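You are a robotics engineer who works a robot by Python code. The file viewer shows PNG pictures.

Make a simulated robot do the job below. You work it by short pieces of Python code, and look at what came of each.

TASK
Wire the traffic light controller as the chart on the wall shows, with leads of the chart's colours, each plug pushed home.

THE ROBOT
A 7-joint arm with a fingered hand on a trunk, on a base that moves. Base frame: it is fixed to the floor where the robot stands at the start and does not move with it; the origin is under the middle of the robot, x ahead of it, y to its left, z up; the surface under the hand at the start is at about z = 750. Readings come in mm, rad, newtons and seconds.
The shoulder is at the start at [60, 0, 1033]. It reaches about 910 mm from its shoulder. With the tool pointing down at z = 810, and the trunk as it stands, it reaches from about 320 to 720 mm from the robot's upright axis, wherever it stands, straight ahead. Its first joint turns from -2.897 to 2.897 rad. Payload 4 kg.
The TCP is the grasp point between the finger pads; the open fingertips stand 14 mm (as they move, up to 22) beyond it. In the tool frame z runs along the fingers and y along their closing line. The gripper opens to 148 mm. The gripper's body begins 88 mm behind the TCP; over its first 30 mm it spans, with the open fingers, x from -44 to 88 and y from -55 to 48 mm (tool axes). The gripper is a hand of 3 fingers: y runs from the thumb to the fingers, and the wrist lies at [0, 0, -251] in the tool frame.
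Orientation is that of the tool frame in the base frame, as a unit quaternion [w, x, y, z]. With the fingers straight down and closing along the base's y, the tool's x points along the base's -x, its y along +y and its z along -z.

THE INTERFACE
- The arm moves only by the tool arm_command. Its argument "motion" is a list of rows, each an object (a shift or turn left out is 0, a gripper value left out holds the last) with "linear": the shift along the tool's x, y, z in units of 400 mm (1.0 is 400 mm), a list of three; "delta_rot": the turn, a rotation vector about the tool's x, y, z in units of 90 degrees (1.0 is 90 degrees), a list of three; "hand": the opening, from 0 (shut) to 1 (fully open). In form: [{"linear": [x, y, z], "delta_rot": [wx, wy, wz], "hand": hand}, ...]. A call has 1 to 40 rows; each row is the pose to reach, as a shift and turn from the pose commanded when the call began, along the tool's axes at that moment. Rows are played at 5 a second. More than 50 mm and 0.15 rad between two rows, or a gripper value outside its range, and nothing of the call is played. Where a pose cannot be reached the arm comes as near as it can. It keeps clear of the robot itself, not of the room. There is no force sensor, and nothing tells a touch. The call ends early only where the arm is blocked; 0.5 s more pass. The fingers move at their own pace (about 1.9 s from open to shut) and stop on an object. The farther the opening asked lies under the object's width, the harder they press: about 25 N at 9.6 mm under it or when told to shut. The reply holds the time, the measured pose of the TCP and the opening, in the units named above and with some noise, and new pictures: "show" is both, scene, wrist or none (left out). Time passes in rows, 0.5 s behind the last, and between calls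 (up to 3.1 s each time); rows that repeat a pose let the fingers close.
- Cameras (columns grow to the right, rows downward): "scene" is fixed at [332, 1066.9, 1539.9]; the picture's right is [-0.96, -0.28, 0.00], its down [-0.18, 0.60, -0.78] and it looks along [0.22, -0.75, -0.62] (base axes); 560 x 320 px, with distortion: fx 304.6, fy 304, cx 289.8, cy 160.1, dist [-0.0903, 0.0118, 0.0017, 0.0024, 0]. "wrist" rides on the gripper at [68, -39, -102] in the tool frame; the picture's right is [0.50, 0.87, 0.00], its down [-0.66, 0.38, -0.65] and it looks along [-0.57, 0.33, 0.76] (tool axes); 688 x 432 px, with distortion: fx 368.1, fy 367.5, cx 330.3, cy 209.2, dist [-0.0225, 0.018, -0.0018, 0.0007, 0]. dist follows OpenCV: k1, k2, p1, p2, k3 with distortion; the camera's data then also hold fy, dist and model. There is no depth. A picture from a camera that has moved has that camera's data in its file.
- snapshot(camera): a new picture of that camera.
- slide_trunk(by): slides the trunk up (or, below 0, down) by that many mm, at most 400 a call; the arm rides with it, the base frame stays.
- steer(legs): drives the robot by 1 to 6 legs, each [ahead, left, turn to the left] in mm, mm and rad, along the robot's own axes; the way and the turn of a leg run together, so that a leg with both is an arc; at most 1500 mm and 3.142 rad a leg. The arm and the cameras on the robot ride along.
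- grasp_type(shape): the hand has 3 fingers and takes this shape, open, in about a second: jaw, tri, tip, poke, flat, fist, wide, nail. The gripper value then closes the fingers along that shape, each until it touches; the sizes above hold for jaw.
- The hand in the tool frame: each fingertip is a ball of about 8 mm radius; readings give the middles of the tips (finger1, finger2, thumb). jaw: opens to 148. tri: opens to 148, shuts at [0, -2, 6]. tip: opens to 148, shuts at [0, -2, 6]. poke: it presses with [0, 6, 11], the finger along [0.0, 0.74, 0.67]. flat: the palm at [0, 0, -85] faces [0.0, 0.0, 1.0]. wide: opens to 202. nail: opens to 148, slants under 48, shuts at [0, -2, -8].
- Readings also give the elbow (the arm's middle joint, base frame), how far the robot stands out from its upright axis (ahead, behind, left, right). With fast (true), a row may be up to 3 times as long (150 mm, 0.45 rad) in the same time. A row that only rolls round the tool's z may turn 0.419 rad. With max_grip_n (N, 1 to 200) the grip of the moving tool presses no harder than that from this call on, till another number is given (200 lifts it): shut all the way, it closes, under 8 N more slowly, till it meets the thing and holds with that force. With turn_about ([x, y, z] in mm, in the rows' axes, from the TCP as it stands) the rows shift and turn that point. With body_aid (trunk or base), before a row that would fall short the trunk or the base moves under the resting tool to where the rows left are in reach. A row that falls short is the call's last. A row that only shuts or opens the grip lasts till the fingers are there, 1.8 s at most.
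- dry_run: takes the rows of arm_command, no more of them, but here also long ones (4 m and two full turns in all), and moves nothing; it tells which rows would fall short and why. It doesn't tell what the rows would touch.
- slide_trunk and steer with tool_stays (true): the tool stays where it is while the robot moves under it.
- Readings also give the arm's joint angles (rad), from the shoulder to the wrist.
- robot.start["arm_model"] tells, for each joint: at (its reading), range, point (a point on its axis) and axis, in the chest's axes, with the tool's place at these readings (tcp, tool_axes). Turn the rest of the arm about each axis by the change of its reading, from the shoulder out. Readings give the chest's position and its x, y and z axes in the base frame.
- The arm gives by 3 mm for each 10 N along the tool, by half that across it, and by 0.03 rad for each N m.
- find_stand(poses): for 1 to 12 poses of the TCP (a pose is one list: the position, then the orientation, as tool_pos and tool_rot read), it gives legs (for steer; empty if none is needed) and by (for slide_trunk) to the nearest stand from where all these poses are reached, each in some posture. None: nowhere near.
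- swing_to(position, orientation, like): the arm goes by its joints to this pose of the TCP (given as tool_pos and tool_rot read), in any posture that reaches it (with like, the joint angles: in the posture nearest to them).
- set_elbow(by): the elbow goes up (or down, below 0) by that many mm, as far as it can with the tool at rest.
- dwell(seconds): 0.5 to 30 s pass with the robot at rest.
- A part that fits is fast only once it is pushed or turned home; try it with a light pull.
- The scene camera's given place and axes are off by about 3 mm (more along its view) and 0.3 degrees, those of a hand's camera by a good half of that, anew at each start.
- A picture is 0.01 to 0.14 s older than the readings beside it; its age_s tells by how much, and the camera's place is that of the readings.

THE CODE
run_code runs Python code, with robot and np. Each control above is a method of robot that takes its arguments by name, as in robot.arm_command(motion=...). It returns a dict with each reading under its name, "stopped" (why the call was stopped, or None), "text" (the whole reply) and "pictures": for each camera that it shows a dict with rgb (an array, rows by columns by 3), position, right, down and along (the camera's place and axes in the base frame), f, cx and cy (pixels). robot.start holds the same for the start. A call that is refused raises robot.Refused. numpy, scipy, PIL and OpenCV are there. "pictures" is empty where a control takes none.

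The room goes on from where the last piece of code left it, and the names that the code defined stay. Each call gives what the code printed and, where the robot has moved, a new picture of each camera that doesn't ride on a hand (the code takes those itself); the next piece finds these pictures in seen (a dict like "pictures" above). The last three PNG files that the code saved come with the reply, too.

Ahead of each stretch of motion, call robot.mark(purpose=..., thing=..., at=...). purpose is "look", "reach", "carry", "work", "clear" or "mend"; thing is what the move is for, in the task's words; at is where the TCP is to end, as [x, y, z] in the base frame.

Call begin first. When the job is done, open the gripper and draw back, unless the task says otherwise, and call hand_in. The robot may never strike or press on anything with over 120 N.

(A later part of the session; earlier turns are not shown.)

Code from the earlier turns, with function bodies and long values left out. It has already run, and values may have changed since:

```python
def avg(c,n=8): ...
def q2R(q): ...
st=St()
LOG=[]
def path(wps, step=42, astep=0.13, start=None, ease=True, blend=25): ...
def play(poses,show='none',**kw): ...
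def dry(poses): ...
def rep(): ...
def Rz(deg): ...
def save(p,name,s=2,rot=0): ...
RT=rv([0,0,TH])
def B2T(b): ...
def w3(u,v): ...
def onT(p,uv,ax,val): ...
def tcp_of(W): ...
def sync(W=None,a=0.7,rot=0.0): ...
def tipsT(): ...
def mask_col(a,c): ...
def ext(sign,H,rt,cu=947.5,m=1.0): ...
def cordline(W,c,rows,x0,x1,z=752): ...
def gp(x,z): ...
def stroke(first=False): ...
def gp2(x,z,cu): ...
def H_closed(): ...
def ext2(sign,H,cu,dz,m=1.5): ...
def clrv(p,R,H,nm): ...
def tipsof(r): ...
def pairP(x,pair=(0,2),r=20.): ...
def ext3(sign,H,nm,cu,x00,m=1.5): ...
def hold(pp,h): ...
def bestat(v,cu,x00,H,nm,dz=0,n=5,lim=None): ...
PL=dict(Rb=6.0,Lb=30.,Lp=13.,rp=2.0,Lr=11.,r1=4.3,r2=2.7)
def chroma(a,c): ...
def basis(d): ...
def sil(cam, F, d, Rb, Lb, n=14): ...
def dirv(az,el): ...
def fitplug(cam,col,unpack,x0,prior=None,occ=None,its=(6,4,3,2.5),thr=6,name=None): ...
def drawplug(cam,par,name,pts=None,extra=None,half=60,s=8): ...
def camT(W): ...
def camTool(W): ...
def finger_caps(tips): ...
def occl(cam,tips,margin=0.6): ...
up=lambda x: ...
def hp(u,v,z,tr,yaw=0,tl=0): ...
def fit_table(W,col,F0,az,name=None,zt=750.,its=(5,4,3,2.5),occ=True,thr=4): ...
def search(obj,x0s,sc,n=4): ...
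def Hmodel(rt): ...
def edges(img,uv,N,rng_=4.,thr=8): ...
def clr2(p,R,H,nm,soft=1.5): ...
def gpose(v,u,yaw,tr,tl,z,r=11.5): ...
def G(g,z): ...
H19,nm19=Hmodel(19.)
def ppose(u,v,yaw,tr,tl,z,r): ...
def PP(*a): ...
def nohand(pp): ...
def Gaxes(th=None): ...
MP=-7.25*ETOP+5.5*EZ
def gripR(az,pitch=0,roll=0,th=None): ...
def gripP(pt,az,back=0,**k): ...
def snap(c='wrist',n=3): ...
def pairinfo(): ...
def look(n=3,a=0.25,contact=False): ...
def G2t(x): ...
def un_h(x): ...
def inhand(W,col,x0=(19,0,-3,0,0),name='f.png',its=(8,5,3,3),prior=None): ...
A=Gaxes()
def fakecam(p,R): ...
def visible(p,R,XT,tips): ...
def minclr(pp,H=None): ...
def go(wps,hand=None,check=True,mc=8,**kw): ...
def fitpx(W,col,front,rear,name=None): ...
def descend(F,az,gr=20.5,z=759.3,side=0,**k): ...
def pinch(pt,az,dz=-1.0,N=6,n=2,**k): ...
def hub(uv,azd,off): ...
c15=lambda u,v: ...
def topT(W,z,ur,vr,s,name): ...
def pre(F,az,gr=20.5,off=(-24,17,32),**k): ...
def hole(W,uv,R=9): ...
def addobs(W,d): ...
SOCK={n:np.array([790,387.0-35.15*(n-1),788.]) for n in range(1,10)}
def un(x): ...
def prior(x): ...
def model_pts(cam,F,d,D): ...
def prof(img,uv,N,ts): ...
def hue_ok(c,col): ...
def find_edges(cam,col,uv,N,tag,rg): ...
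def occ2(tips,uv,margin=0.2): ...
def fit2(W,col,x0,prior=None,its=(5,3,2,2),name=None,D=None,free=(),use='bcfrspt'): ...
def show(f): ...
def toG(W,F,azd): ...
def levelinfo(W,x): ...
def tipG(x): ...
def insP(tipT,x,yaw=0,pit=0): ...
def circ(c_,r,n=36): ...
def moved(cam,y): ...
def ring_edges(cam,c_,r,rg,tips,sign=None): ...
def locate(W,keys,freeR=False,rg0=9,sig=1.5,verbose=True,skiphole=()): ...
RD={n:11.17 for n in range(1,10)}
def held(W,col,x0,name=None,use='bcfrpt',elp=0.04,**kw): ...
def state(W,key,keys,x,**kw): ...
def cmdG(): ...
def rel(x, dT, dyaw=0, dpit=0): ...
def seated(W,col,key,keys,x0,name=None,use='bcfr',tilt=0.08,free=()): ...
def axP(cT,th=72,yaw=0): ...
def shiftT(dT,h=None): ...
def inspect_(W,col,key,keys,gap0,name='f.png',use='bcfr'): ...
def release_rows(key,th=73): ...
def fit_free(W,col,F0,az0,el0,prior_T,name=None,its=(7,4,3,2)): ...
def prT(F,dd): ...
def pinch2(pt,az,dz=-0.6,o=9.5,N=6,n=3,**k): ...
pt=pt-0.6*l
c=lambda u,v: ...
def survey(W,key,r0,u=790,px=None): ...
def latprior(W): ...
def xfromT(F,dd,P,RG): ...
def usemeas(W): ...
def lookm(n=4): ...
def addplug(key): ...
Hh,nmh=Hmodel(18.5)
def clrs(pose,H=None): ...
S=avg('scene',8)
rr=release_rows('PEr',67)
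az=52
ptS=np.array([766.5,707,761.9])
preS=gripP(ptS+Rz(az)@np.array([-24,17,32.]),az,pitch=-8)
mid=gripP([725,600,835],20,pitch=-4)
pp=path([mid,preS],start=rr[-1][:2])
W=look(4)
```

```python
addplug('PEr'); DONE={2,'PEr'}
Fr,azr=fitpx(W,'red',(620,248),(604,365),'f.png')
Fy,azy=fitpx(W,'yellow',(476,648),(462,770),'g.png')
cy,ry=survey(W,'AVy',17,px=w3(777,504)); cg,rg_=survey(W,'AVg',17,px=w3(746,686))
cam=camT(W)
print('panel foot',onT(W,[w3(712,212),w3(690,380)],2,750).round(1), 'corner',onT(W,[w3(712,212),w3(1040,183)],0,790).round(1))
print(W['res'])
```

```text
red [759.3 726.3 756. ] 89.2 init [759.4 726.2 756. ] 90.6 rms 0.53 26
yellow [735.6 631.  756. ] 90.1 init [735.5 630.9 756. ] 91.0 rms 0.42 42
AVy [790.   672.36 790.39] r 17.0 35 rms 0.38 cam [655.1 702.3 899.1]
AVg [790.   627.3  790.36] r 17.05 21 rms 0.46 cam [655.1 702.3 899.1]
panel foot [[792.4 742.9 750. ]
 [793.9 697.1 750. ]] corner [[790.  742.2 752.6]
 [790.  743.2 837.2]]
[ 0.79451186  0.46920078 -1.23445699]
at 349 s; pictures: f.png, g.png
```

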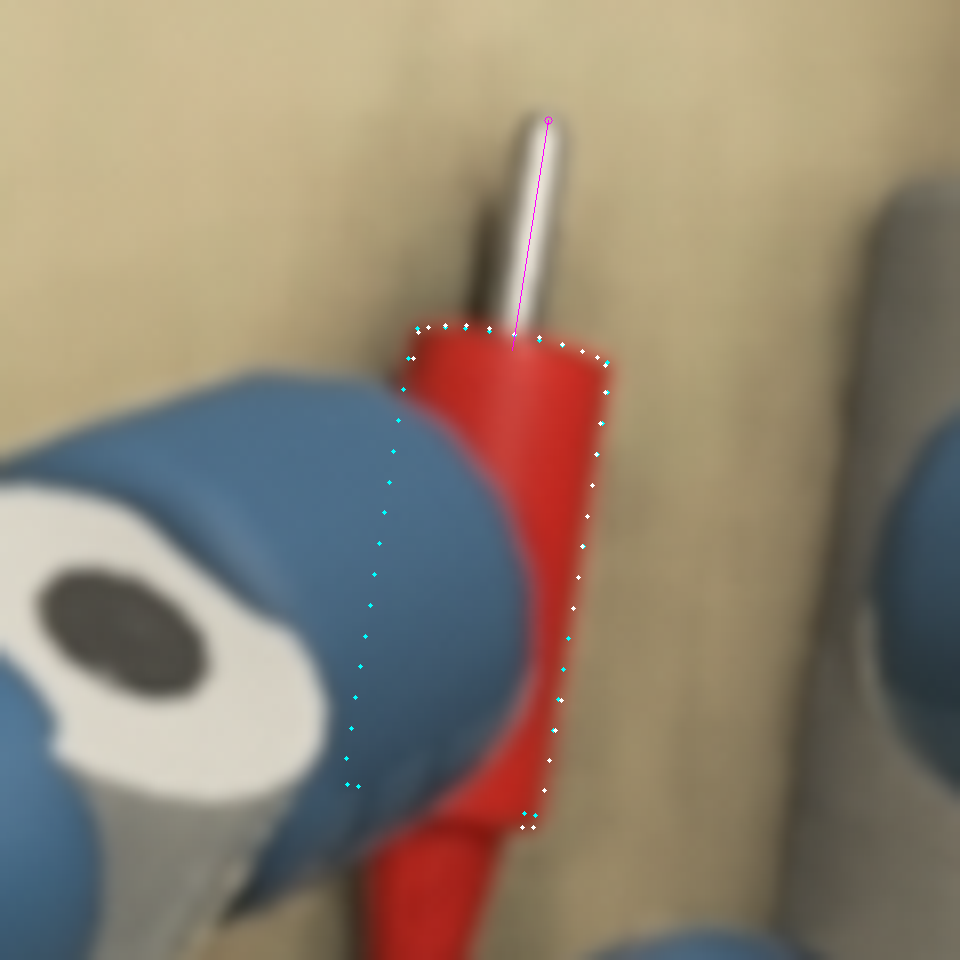

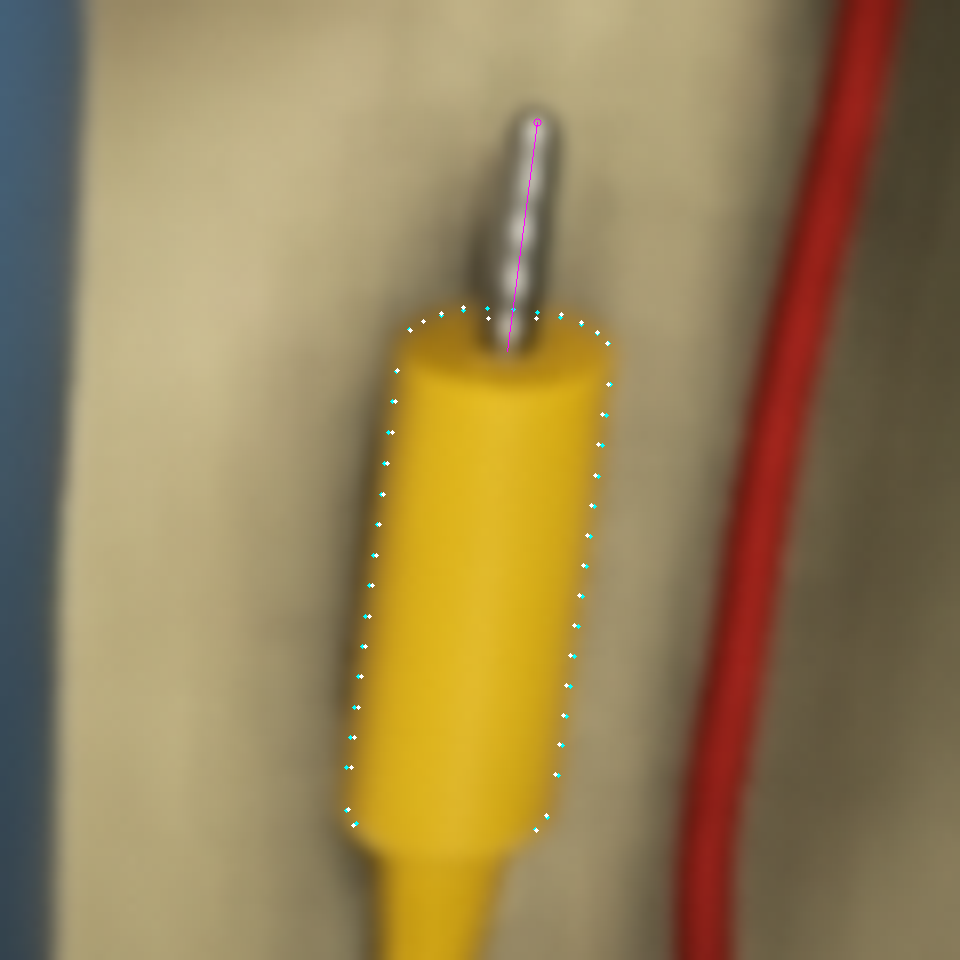

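```python
SOCK['AVy']=np.array([790,672.4,789.5]); SOCK['AVg']=np.array([790,627.3,789.5]); SOCK['AVr']=np.array([790,717.5,789.5])
for k in ('AVy','AVg','AVr'): RD[k]=17.1
print(type(Hh),Hh.shape,set(nmh))
H19,nm19=Hmodel(np.array(st.r['fingertips'])) if True else None
G=np.c_[(H19[:,:3]-MP)@A,H19[:,3]]
for n in ['f1','f2','th']:
    print(n,G[nm19==n].round(0)[::2].tolist())
pt=Fr-19.5*dirv(np.radians(89.2),0); pt[2]=761.5
for pit in (0,-8,-16,-24):
    print('pitch',pit)
    for az in (50,55,60,65,70,75):
        print('  ',az,clrs(gripP(pt,az,pitch=pit),H19))
```

```text
<class 'numpy.ndarray'> (309, 4) {np.str_('f1'), np.str_('th'), np.str_('palm'), np.str_('f2'), np.str_('wrist'), np.str_('cam')}
Traceback (most recent call last):
  File "code195", line 4, in <module>
    H19,nm19=Hmodel(np.array(st.r['fingertips'])) if True else None
             ~~~~~~^^^^^^^^^^^^^^^^^^^^^^^^^^^^^^
  File "code68", line 6, in Hmodel
    H,nm=_Hm(rt); H=H.copy()
         ~~~^^^^
  File "code49", line 3, in Hmodel
    H,nm=handpts(rt); H=H.copy()
         ~~~~~~~^^^^
  File "code22", line 17, in handpts
    r_,z_,q=np.array(a)*(1-t)+np.array(b)*t; out.append([*(e*r_+[0,0,z_]),q]); nm.append(n)
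                              ~~~~~~~~^^^
ValueError: setting an array element with a sequence. The requested array has an inhomogeneous shape after 1 dimensions. The detected shape was (3,) + inhomogeneous part.
at 349 s; pictures: none, as the robot has not moved
```

```python
H19,nm19=Hmodel(17.5)
G=np.c_[(H19[:,:3]-MP)@A,H19[:,3]]
for n in ['f1','f2','th']:
    print(n,G[nm19==n].round(0)[::2].tolist())
pt=Fr-19.5*dirv(np.radians(89.2),0); pt[2]=761.5
for pit in (0,-8,-16,-24):
    print('pitch',pit)
    for az in (50,55,60,65,70,75):
        print('  ',az,clrs(gripP(pt,az,pitch=pit),H19))
```

```text
f1 [[-54.0, 0.0, 87.0, 13.0], [-36.0, -0.0, 81.0, 12.0], [-17.0, -0.0, 74.0, 11.0], [-8.0, -0.0, 71.0, 11.0], [-3.0, -0.0, 59.0, 10.0], [3.0, -0.0, 48.0, 10.0], [6.0, -0.0, 42.0, 9.0], [9.0, -0.0, 33.0, 9.0], [13.0, -0.0, 25.0, 9.0]]
f2 [[-83.0, -30.0, 44.0, 13.0], [-69.0, -34.0, 31.0, 12.0], [-55.0, -38.0, 19.0, 11.0], [-48.0, -40.0, 13.0, 11.0], [-36.0, -35.0, 9.0, 10.0], [-25.0, -29.0, 5.0, 10.0], [-20.0, -27.0, 4.0, 9.0], [-12.0, -22.0, 2.0, 9.0], [-4.0, -17.0, -1.0, 9.0]]
th [[-83.0, 30.0, 44.0, 12.0], [-69.0, 34.0, 31.0, 12.0], [-55.0, 38.0, 19.0, 12.0], [-48.0, 40.0, 13.0, 12.0], [-36.0, 35.0, 9.0, 10.0], [-25.0, 29.0, 5.0, 9.0], [-20.0, 27.0, 4.0, 8.0], [-12.0, 22.0, 2.0, 8.0], [-4.0, 17.0, -1.0, 8.0]]
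pitch 0
   50 {'av': (10.1, 'f2')}
   55 {'av': (9.3, 'f2')}
   60 {'av': (7.5, 'f2')}
   65 {'av': (2.4, 'f2')}
   70 {'av': (-2.8, 'f2')}
   75 {'av': (-7.8, 'f2')}
pitch -8
   50 {'av': (10.3, 'f2')}
   55 {'av': (9.4, 'f2')}
   60 {'av': (6.6, 'f2')}
   65 {'av': (1.5, 'f2')}
   70 {'av': (-3.5, 'f2')}
   75 {'peV': (9.1, 'palm'), 'av': (-8.4, 'f2')}
pitch -16
   50 {'av': (9.1, 'f1')}
   55 {'av': (9.2, 'f2')}
   60 {'av': (5.1, 'f2')}
   65 {'av': (0.2, 'f2')}
   70 {'av': (-4.6, 'f2')}
   75 {'peV': (5.4, 'palm'), 'av': (-9.2, 'f2'), 'avV': (10.3, 'palm')}
pitch -24
   50 {'av': (5.4, 'f1')}
   55 {'av': (6.9, 'f1'), 'avV': (14.5, 'palm')}
   60 {'av': (3.1, 'f2'), 'avV': (12.2, 'palm')}
   65 {'av': (-1.5, 'f2'), 'avV': (9.5, 'palm')}
   70 {'peV': (13.3, 'wrist'), 'av': (-5.9, 'f2'), 'avV': (3.1, 'palm')}
   75 {'peV': (2.0, 'wrist'), 'av': (-10.2, 'f2'), 'avV': (-4.1, 'palm')}
at 349 s; pictures: none, as the robot has not moved
```

```python
def fitz(W,col,F,az):
    cam=camT(W); oc=occl(camTool(W),W['tips'],0.8)
    x,rms,n=fitplug(cam,col,lambda x:(np.array([x[0],x[1],x[3]]),dirv(x[2],0),PL['Rb'],PL['Lb']),[*F[:2],np.radians(az),F[2]],thr=4,occ=oc,its=(4,3,2.5))
    print(col,x[[0,1,3]].round(1),round(np.degrees(x[2]),1),round(rms,2),n)
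fitz(W,'yellow',Fy,azy); fitz(W,'red',Fr,azr)
fit_free(W,'yellow',Fy,azy,0,lambda F,d:[d[2]/0.02]); fit_free(W,'red',Fr,azr,0,lambda F,d:[d[2]/0.02],'f.png')
for i in range(3):
    r=robot.snapshot(camera='wrist'); print({k:v for k,v in r.items() if k in('tool_pos','time_s')}, (tcp_of(r['pictures']['wrist'])[0]-st.p).round(2))
print((st.mp-st.p).round(2))
```

```text
yellow [736.9 629.8 753.6] 90.1 0.38 42
red [756.4 725.7 759.6] 89.3 0.39 25
F [739.2 628.5 749.6] az 89.8 el -0.8 rms 0.49 [28, 10, 7, 4, 0, 0, 3]
F [761.4 726.2 753.1] az 84.6 el -6.5 rms 0.44 [16, 10, 13, 3, 0, 0, 5]
{} [ 1.05  0.54 -0.51]
{} [ 1.05  0.54 -0.51]
{} [ 1.05  0.54 -0.51]
[ 0.62  0.26 -1.96]
at 349 s; pictures: f.png
```

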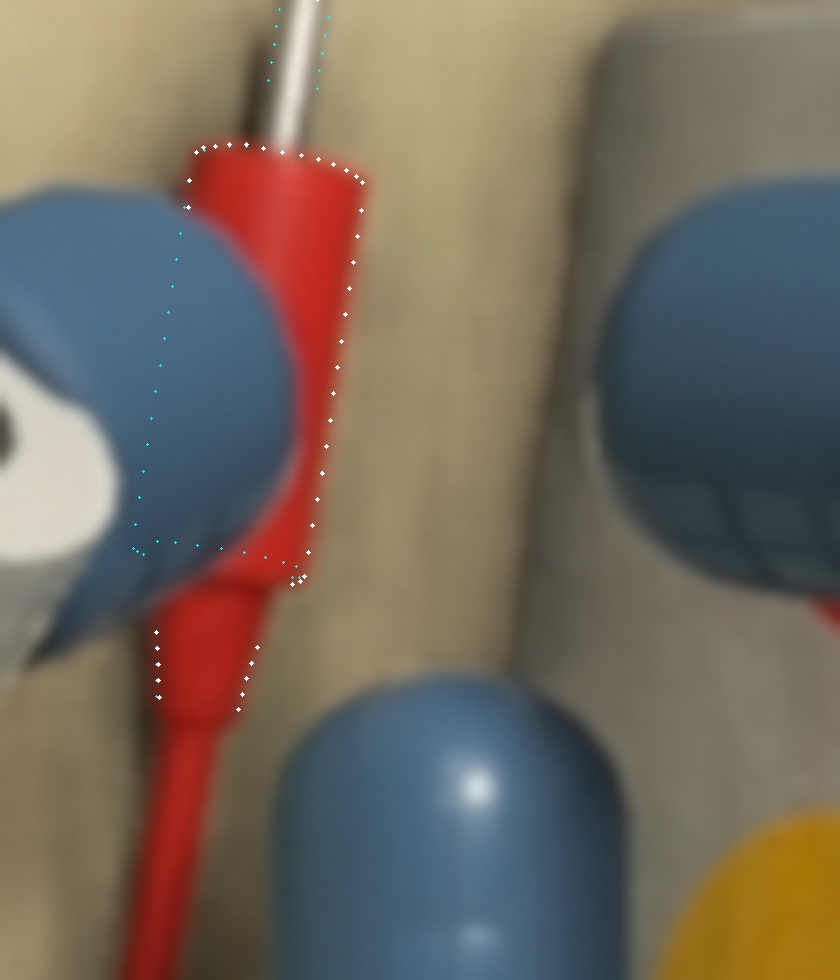

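```python
az=60; m0=np.array([758.8,710.7,761.8]); m1=m0+[-14.5,0,0]; h=24/148
pp=path([gripP(m0+[-2,-2,16],az)+(h,),gripP(m0,az)+(h,)],step=20,astep=0.1,blend=5)
p2=[gripP(m0+(m1-m0)*t,az)+(h,) for t in (0.15,0.45,0.8,1)]
H24=Hmodel(20)[0]; print(minclr(pp+p2,H24),dry(pp+p2)[:30])
robot.mark(purpose='reach',thing='red lead for AVENIDA, left plug',at=p2[-1][0].round(0).tolist())
play(pp+p2); rep(); W=look(4); save(W,'w.png',2); print(W['res'])
```

```text
6.5 every row is in reach
fingerti
t 351.6 pos [801.7, 643.6, 770.9] err [-0.3 -0.5  0. ] rerr [-0.001  0.002  0.003] w 23.5 tips [[17.0, 10.5, 6.2], [-17.3, 10.1, 6.1], [-0.8, -20.1, 5.7]] q [-0.026, 1.567, 0.897, 1.374, -0.014, -0.244, -0.178] base [171.9, 236.1, -0.092]
[ 0.2938377  -0.29126915  0.66339769]
at 352 s; pictures: scene, w.png
```

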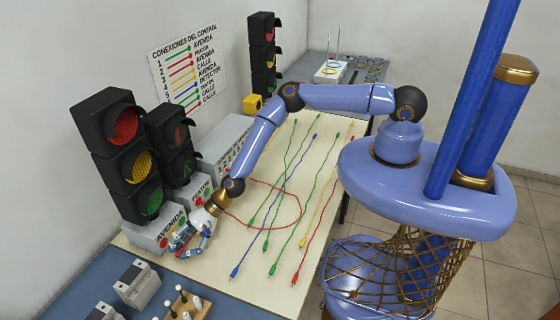

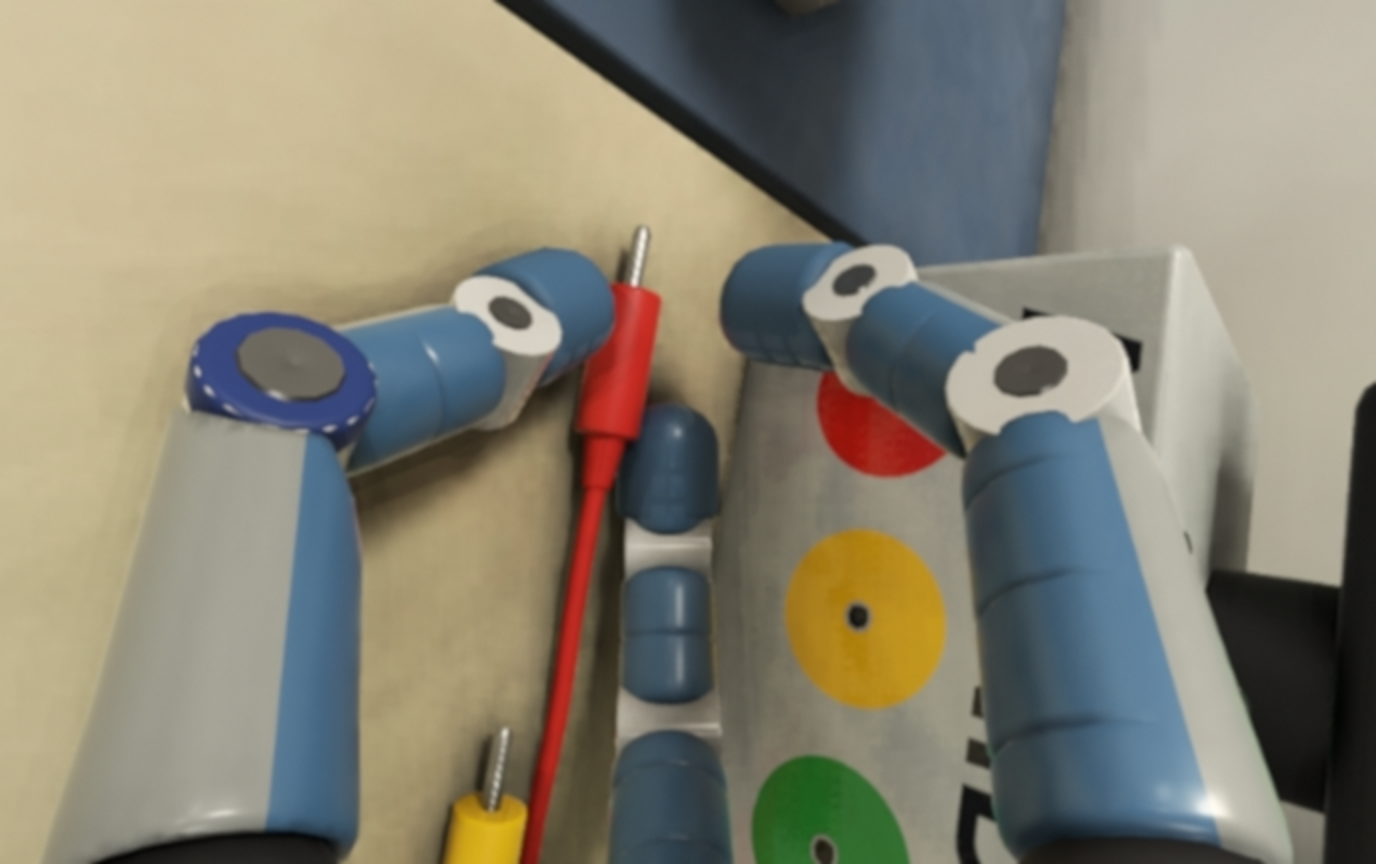

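```python
Fr,azr=fitpx(W,'red',(634,298),(608,430),'f.png'); fitz(W,'red',Fr,azr)
print('yellow tip/front',onT(W,[w3(505,728),w3(490,806)],2,756).round(1))
cy,ry=survey(W,'AVy',17,px=w3(858,616))
print('panel foot',onT(W,[w3(745,365),w3(722,560)],0,790).round(1))
pt=Fr-19.5*dirv(np.radians(azr),0); pt[2]=761
for az in (70,75,80,85): print('  ',az,clrs(gripP(pt,az),H19))
```

```text
red [746.  726.5 756. ] 91.7 init [747.2 726.  756. ] 89.0 rms 0.43 26
red [744.7 726.1 757.2] 92.4 0.35 25
yellow tip/front [[735.7 645.6 756. ]
 [735.7 632.5 756. ]]
AVy [790.   672.86 789.6 ] r 16.92 28 rms 0.43 cam [654.2 689.3 859.8]
panel foot [[790.  723.5 751.5]
 [790.  677.4 754.1]]
   70 {'av': (9.7, 'f2')}
   75 {'av': (4.7, 'f2')}
   80 {'peV': (14.8, 'wrist'), 'av': (-0.1, 'f2')}
   85 {'pe': (12.9, 'palm'), 'peV': (-3.1, 'wrist'), 'av': (-4.7, 'f2')}
at 352 s; pictures: f.png
```

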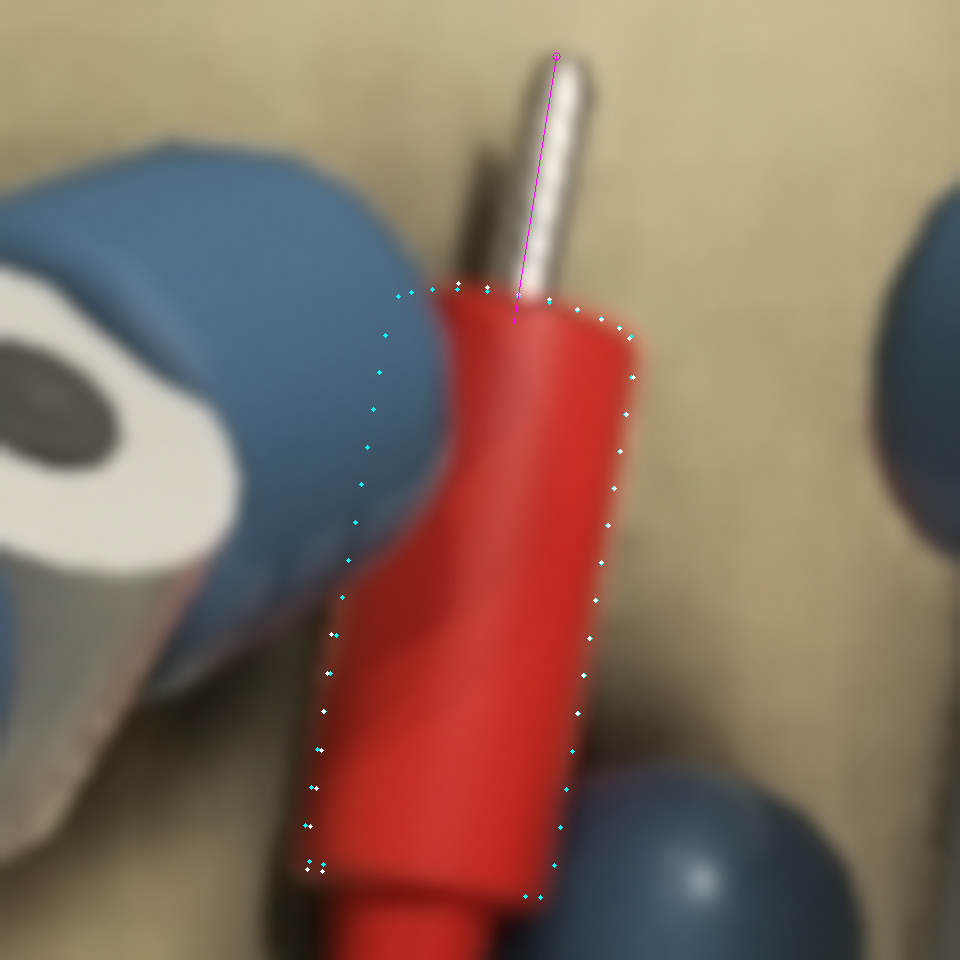

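```python
Fr=np.array([745.8,726.3,756.5]); azr=90.5
pt=Fr-19.3*dirv(np.radians(azr),0); pt[2]=761.0; az=76.5
pp=path([gripP(pt,az)+(17.5/148,)],step=20,astep=0.1)
print(minclr(pp[-1:],Hmodel(16.5)[0]),len(pp))
robot.mark(purpose='reach',thing='red lead for AVENIDA, left plug',at=pp[-1][0].round(0).tolist())
play(pp); print(pairinfo())
pinch2(pt,az,dz=-0.5,o=9.5,N=6)
W=lookm(4); save(W,'w.png',2); xh=held(W,'red',toG(W,Fr,azr),'f.png'); rep()
```

```text
4.4 5
w 14.5 sep 23.8 top [10.2, -0.3, 16.2] f2 [0.5, -11.2, 1.9] th [0.2, 12.5, 0.0]
shut 354.8 w 13.9 sep 23.8 top [8.1, -1.0, 14.4] f2 [-0.3, -11.2, 2.5] th [0.2, 12.5, 0.0]
F [19.04  1.96 -5.38] az,el [ 9.4 -1.1] [] sd [0.36 0.29 0.42] [0.7 0.9] rms 0.75 [8, 10, 11, 4, 0, 10, 5] {'b': 0.13, 'c': 0.25, 'f': 0.13, 'r': -0.69, 'p': 0.55, 't': -0.12}
t 354.8 pos [802.8, 640.9, 770.2] err [-0.7  0.7  0.6] rerr [-0.003 -0.     0.001] w 13.9 tips [[7.5, 5.5, 4.2], [-10.2, 7.0, 3.9], [0.1, -14.4, 5.7]] q [0.031, 1.667, 1.016, 1.173, -0.187, 0.18, -0.316] base [171.9, 236.1, -0.092]
at 355 s; pictures: scene, w.png, f.png
```

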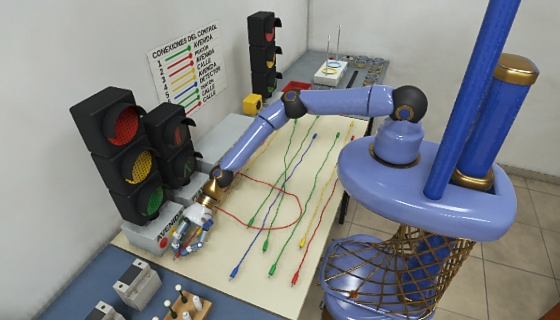

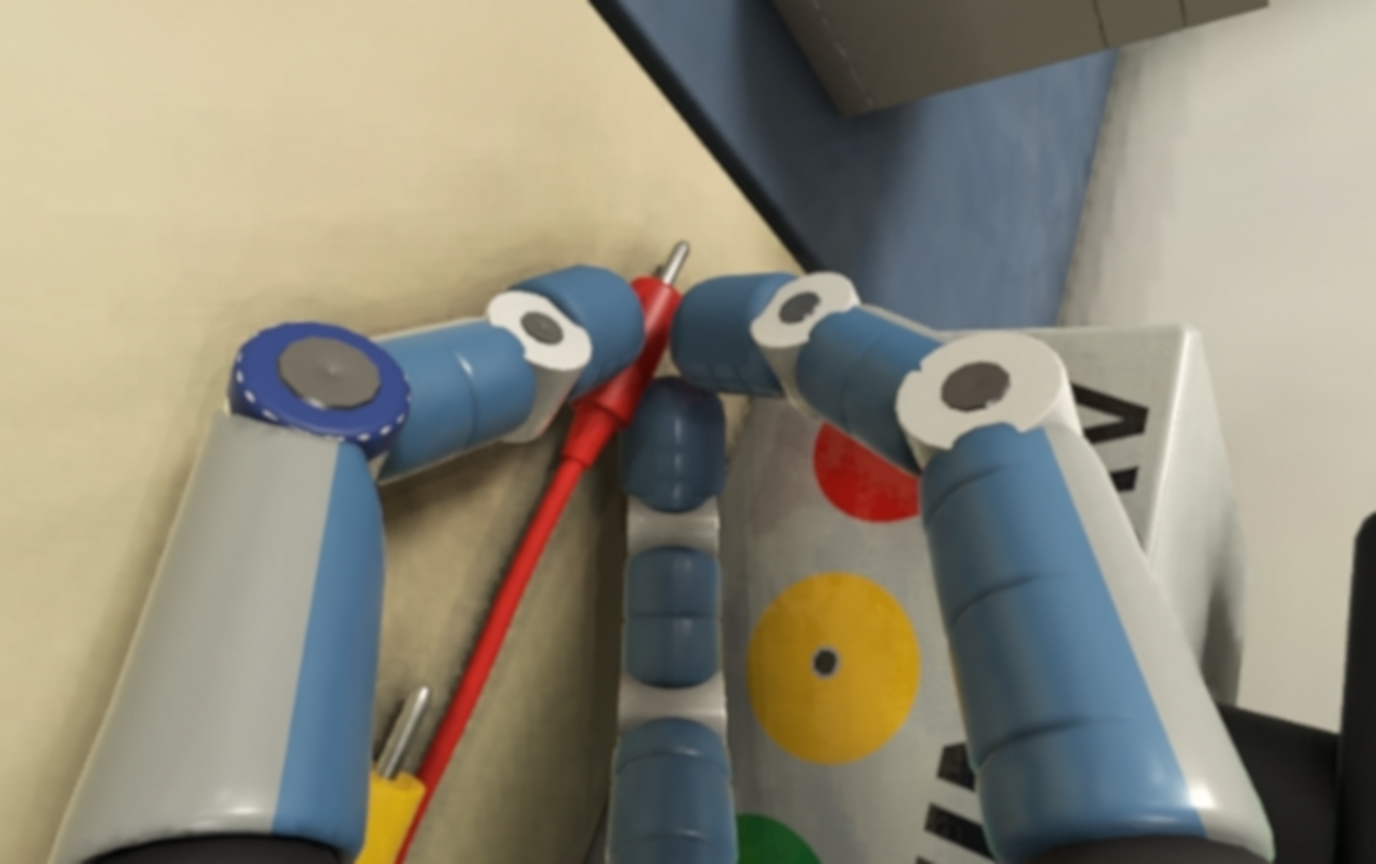

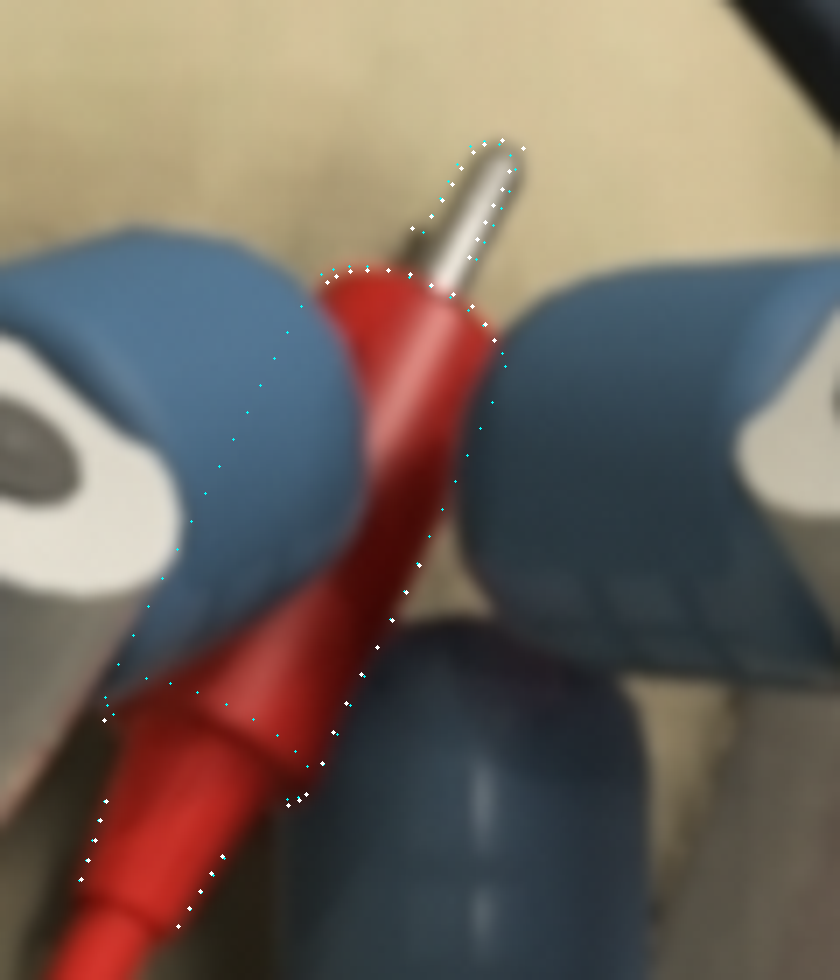

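```python
SOCK['AVy']=np.array([790,672.7,789.3]); SOCK['AVg']=np.array([790,627.6,789.3]); SOCK['AVr']=np.array([790,717.8,789.3])
for k in ('AVy','AVg','AVr'): RD[k]=17.0
xh0=xh.copy(); xh0[4]=0
goal=insP(SOCK['AVr']-[13,0,0],xh0)
w1=gripP(pt+[-2,1,16],68); 
pp=path([w1,goal],step=30,astep=0.13,blend=8)
print(len(pp),minclr(pp,Hmodel(13)[0]),dry(nohand(pp))[:200])
```

```text
13 10.6 every row is in reach
fingertips at the last pose, as now bent (base frame): [[810.0, 651.0, 809.0], [799.0, 642.0, 797.0], [805.0, 665.0, 795.0]]
at 355 s; pictures: scene
```

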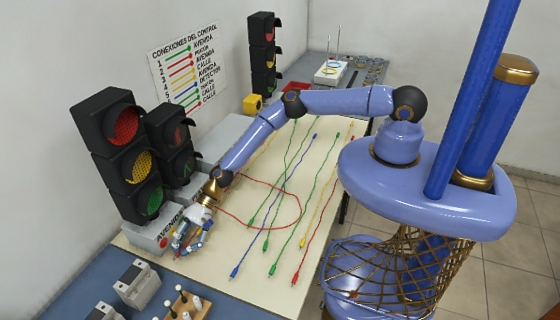

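```python
robot.mark(purpose='carry',thing='red lead, plug to AVENIDA red',at=goal[0].round(0).tolist())
pp=[gripP(pt+[0,0,3],az)+(None,)]+nohand(pp)
play(pp); rep(); print(pairinfo())
W=lookm(4); save(W,'w.png',2); xh=held(W,'red',xh,'f.png')
```

```text
t 358.4 pos [801.3, 653.9, 803.2] err [-1.   1.  -0.6] rerr [0.002 0.    0.   ] w 8.9 tips [[10.5, 5.5, 6.4], [-11.8, 7.4, 5.8], [0.3, -13.3, 5.4]] q [-0.637, 1.62, 0.939, 0.883, 0.935, -1.307, -0.08] base [171.9, 236.1, -0.092]
w 8.9 sep 24.0 top [11.4, 0.5, 15.3] f2 [0.7, -12.3, 0.4] th [0.4, 11.7, 0.8]
F [19.18  2.15 -4.29] az,el [10.3 -1. ] [] sd [2.16 0.86 2.24] [3.7 2.3] rms 0.65 [0, 0, 0, 0, 0, 5, 3] {'p': 0.09, 't': -0.19}
at 358 s; pictures: scene, w.png, f.png
```

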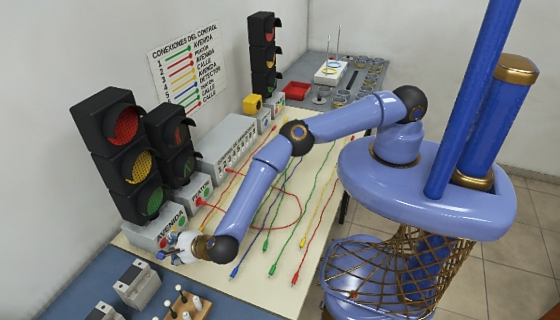

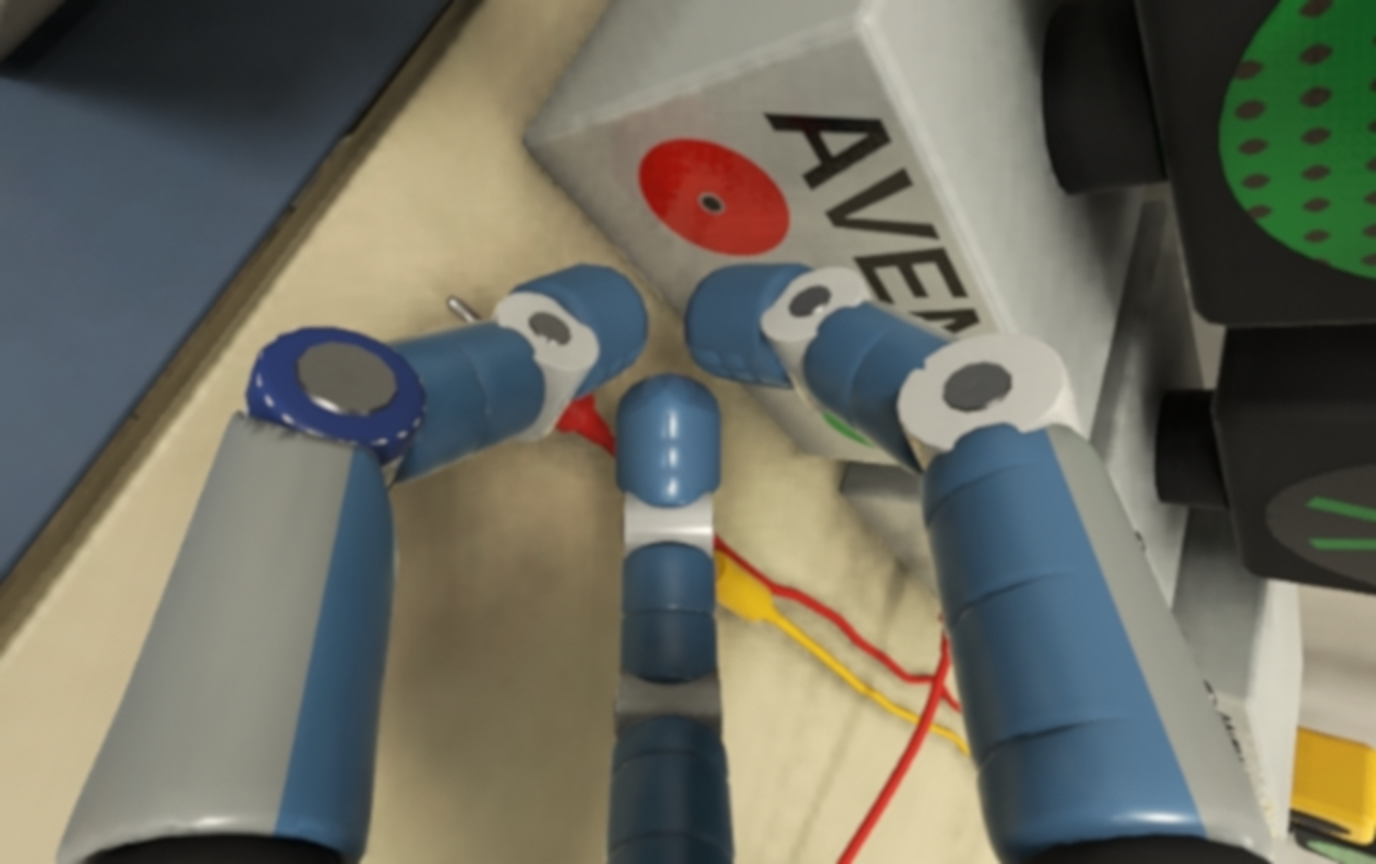

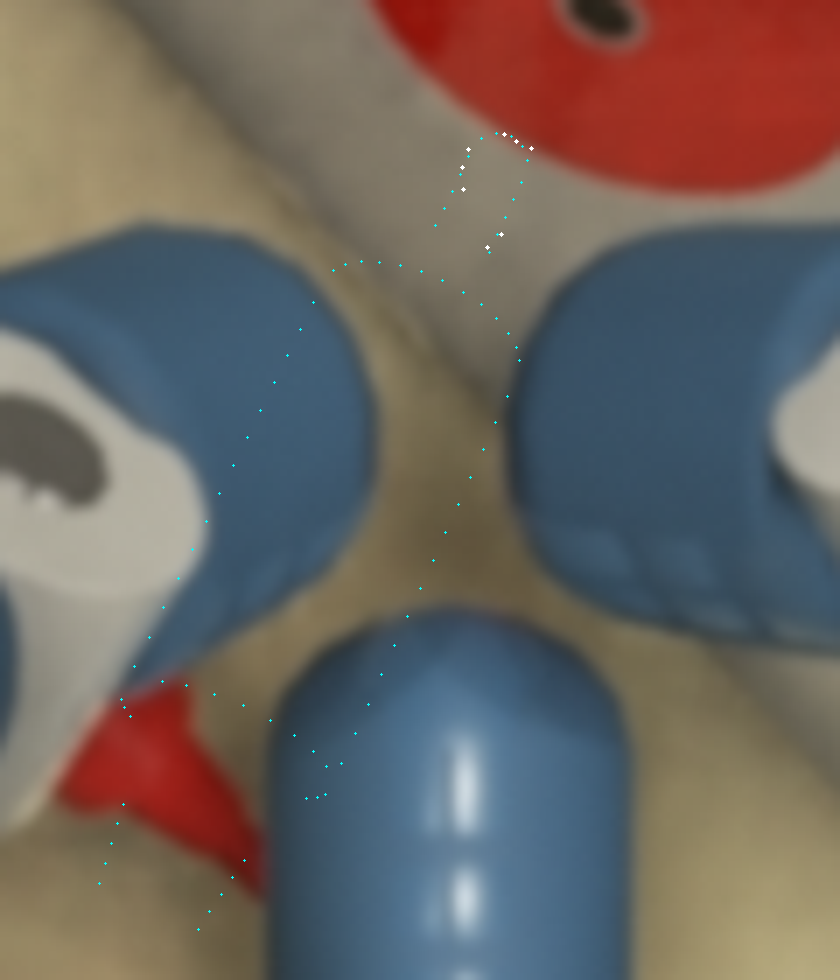

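```python
print(len(LOG),set(l.get('shape') for l in LOG))
for i,l in enumerate(LOG):
    if 'fingertips' not in l: continue
    t=np.array(l['fingertips']); g=(t-MP)@A
    R=RT.T@q2R(l['tool_rot'])@A; P=B2T(np.array(l['tool_pos'])+q2R(l['tool_rot'])@MP)
    if l['time_s']>150 or l.get('shape')!='jaw':
        print(i,l['time_s'],l.get('shape'),'w',l['grip_width'],'sep %.1f'%np.linalg.norm(t[1]-t[2]),g[0].round(1).tolist(),g[1].round(1).tolist(),g[2].round(1).tolist(),'P',P.round(0).astype(int).tolist(),'pit %.0f'%np.degrees(np.arcsin(R[2,0])))
```

```text
[0.8, 9.7, 1.5] P [717, 227, 758] pit 0
106 232.6 jaw w 10.6 sep 20.2 [2.3, -0.0, 11.5] [2.4, -11.0, 6.4] [0.6, 8.6, 2.0] P [717, 227, 758] pit 0
107 233.6 jaw w 17.2 sep 29.4 [14.1, 0.3, 19.5] [0.8, -15.9, -0.2] [-0.4, 13.4, 0.3] P [719, 227, 760] pit 0
108 234.5 jaw w 9.4 sep 25.1 [8.6, 0.2, 11.3] [0.9, -13.2, 0.6] [-0.6, 11.9, -0.1] P [719, 227, 759] pit 0
109 235.9 jaw w 8.0 sep 22.0 [5.2, -0.4, 10.2] [1.2, -10.9, 1.4] [1.5, 11.1, 0.8] P [720, 228, 783] pit 0
110 239.2 jaw w 9.0 sep 22.8 [5.7, -0.2, 10.3] [0.3, -11.7, 1.0] [-0.3, 11.1, 1.0] P [662, 70, 823] pit 0
111 242.1 jaw w 7.3 sep 23.8 [5.7, -0.2, 10.3] [0.8, -11.6, 1.6] [0.7, 12.3, 0.6] P [606, -70, 834] pit -0
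112 245.4 jaw w 0.0 sep 12.2 [7.9, -0.9, 9.0] [3.1, -6.2, 1.8] [3.5, 6.0, 2.2] P [555, -235, 859] pit -0
113 249.5 jaw w 22.2 sep 32.5 [15.5, 0.0, 20.8] [-1.3, -15.5, -1.9] [-0.6, 17.0, -1.3] P [741, 396, 834] pit 4
114 253.3 jaw w 22.2 sep 32.5 [15.5, 0.0, 20.8] [-1.3, -15.5, -1.9] [-0.6, 17.0, -1.3] P [633, -96, 791] pit -0
115 254.5 jaw w 22.3 sep 29.8 [15.5, 0.0, 20.8] [-1.3, -15.5, -1.9] [-1.4, 14.3, -0.8] P [617, -118, 761] pit -6
116 256.0 jaw w 11.0 sep 21.9 [4.3, -1.0, 9.8] [0.7, -12.0, 1.3] [0.0, 9.8, 0.4] P [616, -118, 759] pit -6
117 257.3 jaw w 0.0 sep 17.5 [7.8, -1.5, 9.7] [2.4, -8.7, 0.8] [1.8, 8.7, 2.1] P [615, -114, 785] pit -6
118 258.2 jaw w 18.7 sep 31.1 [14.3, -0.3, 19.8] [0.0, -15.5, -1.1] [-0.5, 15.5, -1.7] P [622, -103, 780] pit -6
119 259.2 jaw w 18.8 sep 29.7 [14.3, -0.3, 19.8] [0.7, -15.9, -1.4] [-0.7, 13.7, -0.0] P [616, -116, 761] pit -6
120 260.1 jaw w 9.7 sep 25.1 [9.2, 0.2, 11.0] [-0.7, -13.7, 0.9] [-0.3, 11.4, 1.4] P [615, -115, 759] pit -6
121 261.4 jaw w 0.0 sep 16.1 [8.3, -0.3, 10.7] [2.0, -8.5, 0.2] [2.6, 7.4, 2.4] P [614, -113, 786] pit -6
122 262.2 jaw w 19.0 sep 31.0 [13.6, 0.4, 20.5] [-1.2, -15.3, -0.9] [-0.3, 15.7, -1.7] P [620, -107, 775] pit -6
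123 264.2 jaw w 19.4 sep 30.7 [14.0, -0.6, 20.2] [0.3, -16.1, -0.7] [0.3, 14.6, -1.9] P [632, -115, 761] pit -2
124 267.8 jaw w 19.6 sep 31.1 [14.0, -0.6, 20.2] [0.0, -14.7, -1.1] [-0.7, 16.3, -2.3] P [648, -113, 762] pit -0
125 269.1 jaw w 19.1 sep 29.1 [14.0, -0.6, 20.2] [0.0, -14.7, -1.1] [-0.4, 14.4, -1.4] P [647, -114, 760] pit 0
126 270.2 jaw w 12.1 sep 26.9 [9.9, 0.3, 12.6] [2.1, -14.0, 1.3] [0.2, 12.8, 1.0] P [648, -115, 759] pit 0
127 270.7 jaw w 9.4 sep 25.3 [8.0, 0.0, 10.4] [1.4, -12.5, 0.3] [0.2, 12.8, 1.0] P [648, -115, 759] pit -0
128 272.5 jaw w 0.0 sep 14.5 [7.6, -1.0, 11.0] [2.6, -7.6, 0.6] [3.7, 6.8, 1.7] P [648, -116, 786] pit -0
129 273.4 jaw w 18.9 sep 30.2 [13.9, 0.4, 19.1] [-0.5, -15.6, -1.3] [-0.9, 14.6, -1.5] P [649, -106, 776] pit -0
130 274.4 jaw w 19.5 sep 30.4 [14.0, 0.1, 20.1] [-0.5, -15.6, -1.3] [-0.4, 14.7, -0.7] P [647, -114, 760] pit 0
131 276.0 jaw w 16.0 sep 20.4 [-0.4, 1.1, 11.7] [1.4, -10.1, 7.2] [-0.6, 9.9, 3.5] P [648, -115, 758] pit 0
132 276.9 jaw w 19.9 sep 29.1 [11.2, -0.0, 18.5] [0.1, -15.0, -0.1] [-1.0, 14.1, -0.7] P [647, -115, 760] pit 0
133 278.1 jaw w 19.0 sep 28.4 [13.7, 0.8, 19.7] [-0.3, -14.2, -1.7] [-1.0, 14.1, -0.7] P [645, -115, 760] pit -0
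134 279.3 jaw w 13.9 sep 22.9 [8.4, 0.2, 15.6] [1.0, -11.8, 2.4] [-0.0, 11.0, 1.3] P [645, -115, 759] pit -0
135 279.9 jaw w 13.9 sep 22.9 [8.4, 0.2, 15.6] [1.0, -11.8, 2.4] [-0.0, 11.0, 1.3] P [645, -115, 759] pit -0
136 281.2 jaw w 13.9 sep 22.9 [8.4, 0.2, 15.6] [1.0, -11.8, 2.4] [-0.0, 11.0, 1.3] P [646, -116, 788] pit -0
137 284.9 jaw w 11.1 sep 22.9 [5.0, -0.9, 12.5] [1.2, -11.4, 3.4] [0.8, 11.2, 0.3] P [618, 93, 1107] pit 48
138 288.3 jaw w 11.0 sep 22.0 [5.0, -0.9, 12.5] [1.7, -10.6, 3.0] [0.8, 11.2, 0.3] P [544, 379, 1267] pit 70
139 290.8 jaw w 11.1 sep 21.9 [5.0, -0.9, 12.5] [1.7, -10.6, 3.0] [-0.4, 11.1, 1.2] P [539, 396, 1373] pit 73
140 294.9 jaw w 11.1 sep 21.9 [8.0, -0.7, 14.2] [1.7, -10.6, 3.0] [-0.4, 11.1, 1.2] P [448, 402, 1411] pit 74
141 296.6 jaw w 8.9 sep 20.2 [11.4, 0.1, 15.7] [0.1, -10.8, 0.2] [1.6, 9.3, 1.3] P [404, 407, 1421] pit 75
142 296.6 jaw w 8.9 sep 20.2 [11.4, 0.1, 15.7] [0.1, -10.8, 0.2] [1.6, 9.3, 1.3] P [404, 407, 1421] pit 75
143 301.6 jaw w 18.5 sep 29.9 [13.8, 1.0, 20.3] [-0.9, -15.5, -0.8] [-0.3, 14.3, -0.9] P [724, 450, 797] pit 0
144 302.9 jaw w 18.5 sep 29.9 [13.8, 1.0, 20.3] [-0.9, -15.5, -0.8] [-0.3, 14.3, -0.9] P [746, 435, 765] pit 0
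145 304.3 jaw w 13.1 sep 23.2 [4.8, 0.8, 13.3] [0.7, -11.7, 2.7] [0.5, 11.4, -0.1] P [745, 433, 763] pit 0
146 306.1 jaw w 13.2 sep 23.0 [4.8, 0.8, 13.3] [0.1, -11.5, 2.6] [0.5, 11.4, -0.1] P [747, 352, 788] pit 1
147 307.1 jaw w 13.2 sep 23.3 [4.8, 0.8, 13.3] [0.1, -11.5, 2.6] [0.7, 11.7, 1.0] P [753, 351, 790] pit 1
148 308.3 jaw w 13.4 sep 24.2 [4.8, 0.8, 13.3] [-0.1, -12.4, 0.5] [0.7, 11.7, 1.0] P [759, 352, 790] pit 1
149 309.2 jaw w 13.8 sep 23.0 [4.8, 0.8, 13.3] [-0.7, -11.2, -0.2] [0.7, 11.7, 1.0] P [765, 354, 790] pit 1
150 310.4 jaw w 13.8 sep 23.0 [4.8, 0.8, 13.3] [-0.7, -11.2, -0.2] [0.7, 11.7, 1.0] P [768, 353, 790] pit 1
151 311.3 jaw w 20.5 sep 28.8 [6.0, 0.3, 16.9] [-2.0, -14.7, -2.6] [-0.9, 13.9, -0.0] P [769, 351, 791] pit 1
152 312.8 jaw w 21.4 sep 32.2 [15.1, -0.3, 20.2] [-1.0, -16.0, -1.8] [-0.8, 16.2, -2.0] P [758, 350, 782] pit 17
153 313.7 jaw w 9.6 sep 22.7 [12.8, 0.5, 17.3] [1.1, -10.8, -0.2] [1.0, 11.8, 0.7] P [761, 353, 782] pit 17
154 314.9 jaw w 9.9 sep 19.2 [10.3, 0.1, 16.0] [0.5, -9.2, 1.5] [0.7, 10.0, 1.6] P [768, 351, 782] pit 17
155 315.7 jaw w 10.4 sep 18.8 [10.3, 0.1, 16.0] [-0.5, -8.8, 1.8] [0.7, 10.0, 1.6] P [771, 353, 782] pit 17
156 316.4 jaw w 10.5 sep 18.7 [8.8, -1.0, 15.4] [-1.4, -8.6, 1.3] [0.7, 10.0, 1.6] P [772, 351, 783] pit 17
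157 317.1 jaw w 10.4 sep 18.6 [10.4, 0.5, 15.4] [0.1, -8.6, 2.4] [0.7, 10.0, 1.6] P [770, 352, 783] pit 17
158 319.2 jaw w 20.2 sep 33.0 [14.7, 0.1, 20.9] [-0.3, -16.9, -1.2] [-1.5, 16.1, -2.6] P [752, 352, 807] pit 5
159 326.1 jaw w 17.7 sep 32.0 [14.0, -0.4, 19.7] [-0.1, -15.9, -2.0] [-1.1, 16.0, -2.4] P [466, 329, 794] pit -8
160 327.4 jaw w 17.7 sep 32.0 [14.0, -0.4, 19.7] [-0.1, -15.9, -2.0] [-1.1, 16.0, -2.4] P [432, 336, 762] pit -5
161 328.4 jaw w 13.3 sep 23.1 [3.9, -0.1, 12.3] [1.4, -11.4, 2.5] [-0.7, 11.6, 1.5] P [433, 337, 761] pit -3
162 334.3 jaw w 10.1 sep 22.8 [7.5, -0.1, 14.3] [1.0, -11.2, 0.2] [0.6, 11.6, -0.4] P [743, 535, 790] pit -7
163 335.4 jaw w 9.0 sep 22.8 [6.9, 0.2, 12.5] [1.0, -11.2, 0.2] [0.6, 11.6, -0.4] P [749, 534, 792] pit -8
164 335.9 jaw w 9.0 sep 22.8 [6.9, 0.2, 12.5] [1.0, -11.2, 0.2] [0.6, 11.6, -0.4] P [751, 533, 794] pit -9
165 337.2 jaw w 9.1 sep 16.0 [6.9, 0.2, 12.5] [0.3, -7.1, 3.1] [1.4, 8.8, 2.0] P [761, 533, 795] pit -9
166 338.1 jaw w 23.2 sep 32.1 [15.9, -0.5, 22.2] [-1.3, -15.2, -1.1] [-0.5, 16.9, -1.9] P [757, 534, 793] pit -9
167 339.8 jaw w 23.7 sep 32.2 [15.9, -0.5, 22.2] [0.1, -15.2, -2.6] [-0.5, 16.9, -1.9] P [756, 534, 780] pit 18
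168 340.9 jaw w 9.9 sep 20.1 [12.0, -0.1, 16.3] [0.8, -9.9, 1.9] [1.1, 10.1, 1.3] P [758, 536, 779] pit 18
169 342.5 jaw w 10.0 sep 19.2 [10.4, -0.5, 15.9] [0.8, -9.9, 1.9] [0.2, 9.3, 1.4] P [766, 535, 784] pit 11
170 343.4 jaw w 10.8 sep 19.1 [9.5, -0.9, 16.7] [0.9, -9.8, 2.7] [0.2, 9.3, 1.4] P [771, 534, 783] pit 11
171 344.3 jaw w 10.8 sep 19.1 [9.5, -0.9, 16.7] [0.9, -9.8, 2.7] [0.2, 9.3, 1.4] P [771, 534, 783] pit 11
172 345.1 jaw w 10.3 sep 19.4 [10.8, -0.2, 16.3] [1.3, -10.1, 2.8] [0.2, 9.3, 1.4] P [769, 534, 783] pit 11
173 347.2 jaw w 21.7 sep 32.1 [15.2, 0.7, 20.9] [-0.9, -15.7, -2.0] [-0.0, 16.4, -1.8] P [750, 536, 809] pit -1
174 349.4 jaw w 19.3 sep 30.9 [14.3, 0.2, 20.2] [0.0, -15.6, -0.9] [-0.5, 15.3, -1.6] P [739, 699, 792] pit -8
175 351.6 jaw w 23.5 sep 34.4 [15.8, -0.6, 22.2] [-1.0, -17.4, -2.6] [-1.8, 17.0, -3.0] P [744, 710, 762] pit -0
176 353.7 jaw w 14.5 sep 23.8 [10.2, -0.3, 16.2] [0.5, -11.2, 1.9] [0.2, 12.5, 0.0] P [745, 707, 761] pit -0
177 354.8 jaw w 13.9 sep 23.8 [8.1, -1.0, 14.4] [-0.3, -11.2, 2.5] [0.2, 12.5, 0.0] P [745, 708, 761] pit -0
178 358.4 jaw w 8.9 sep 24.0 [11.4, 0.5, 15.3] [0.7, -12.3, 0.4] [0.4, 11.7, 0.8] P [743, 720, 794] pit -0
at 358 s; pictures: none, as the robot has not moved
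```

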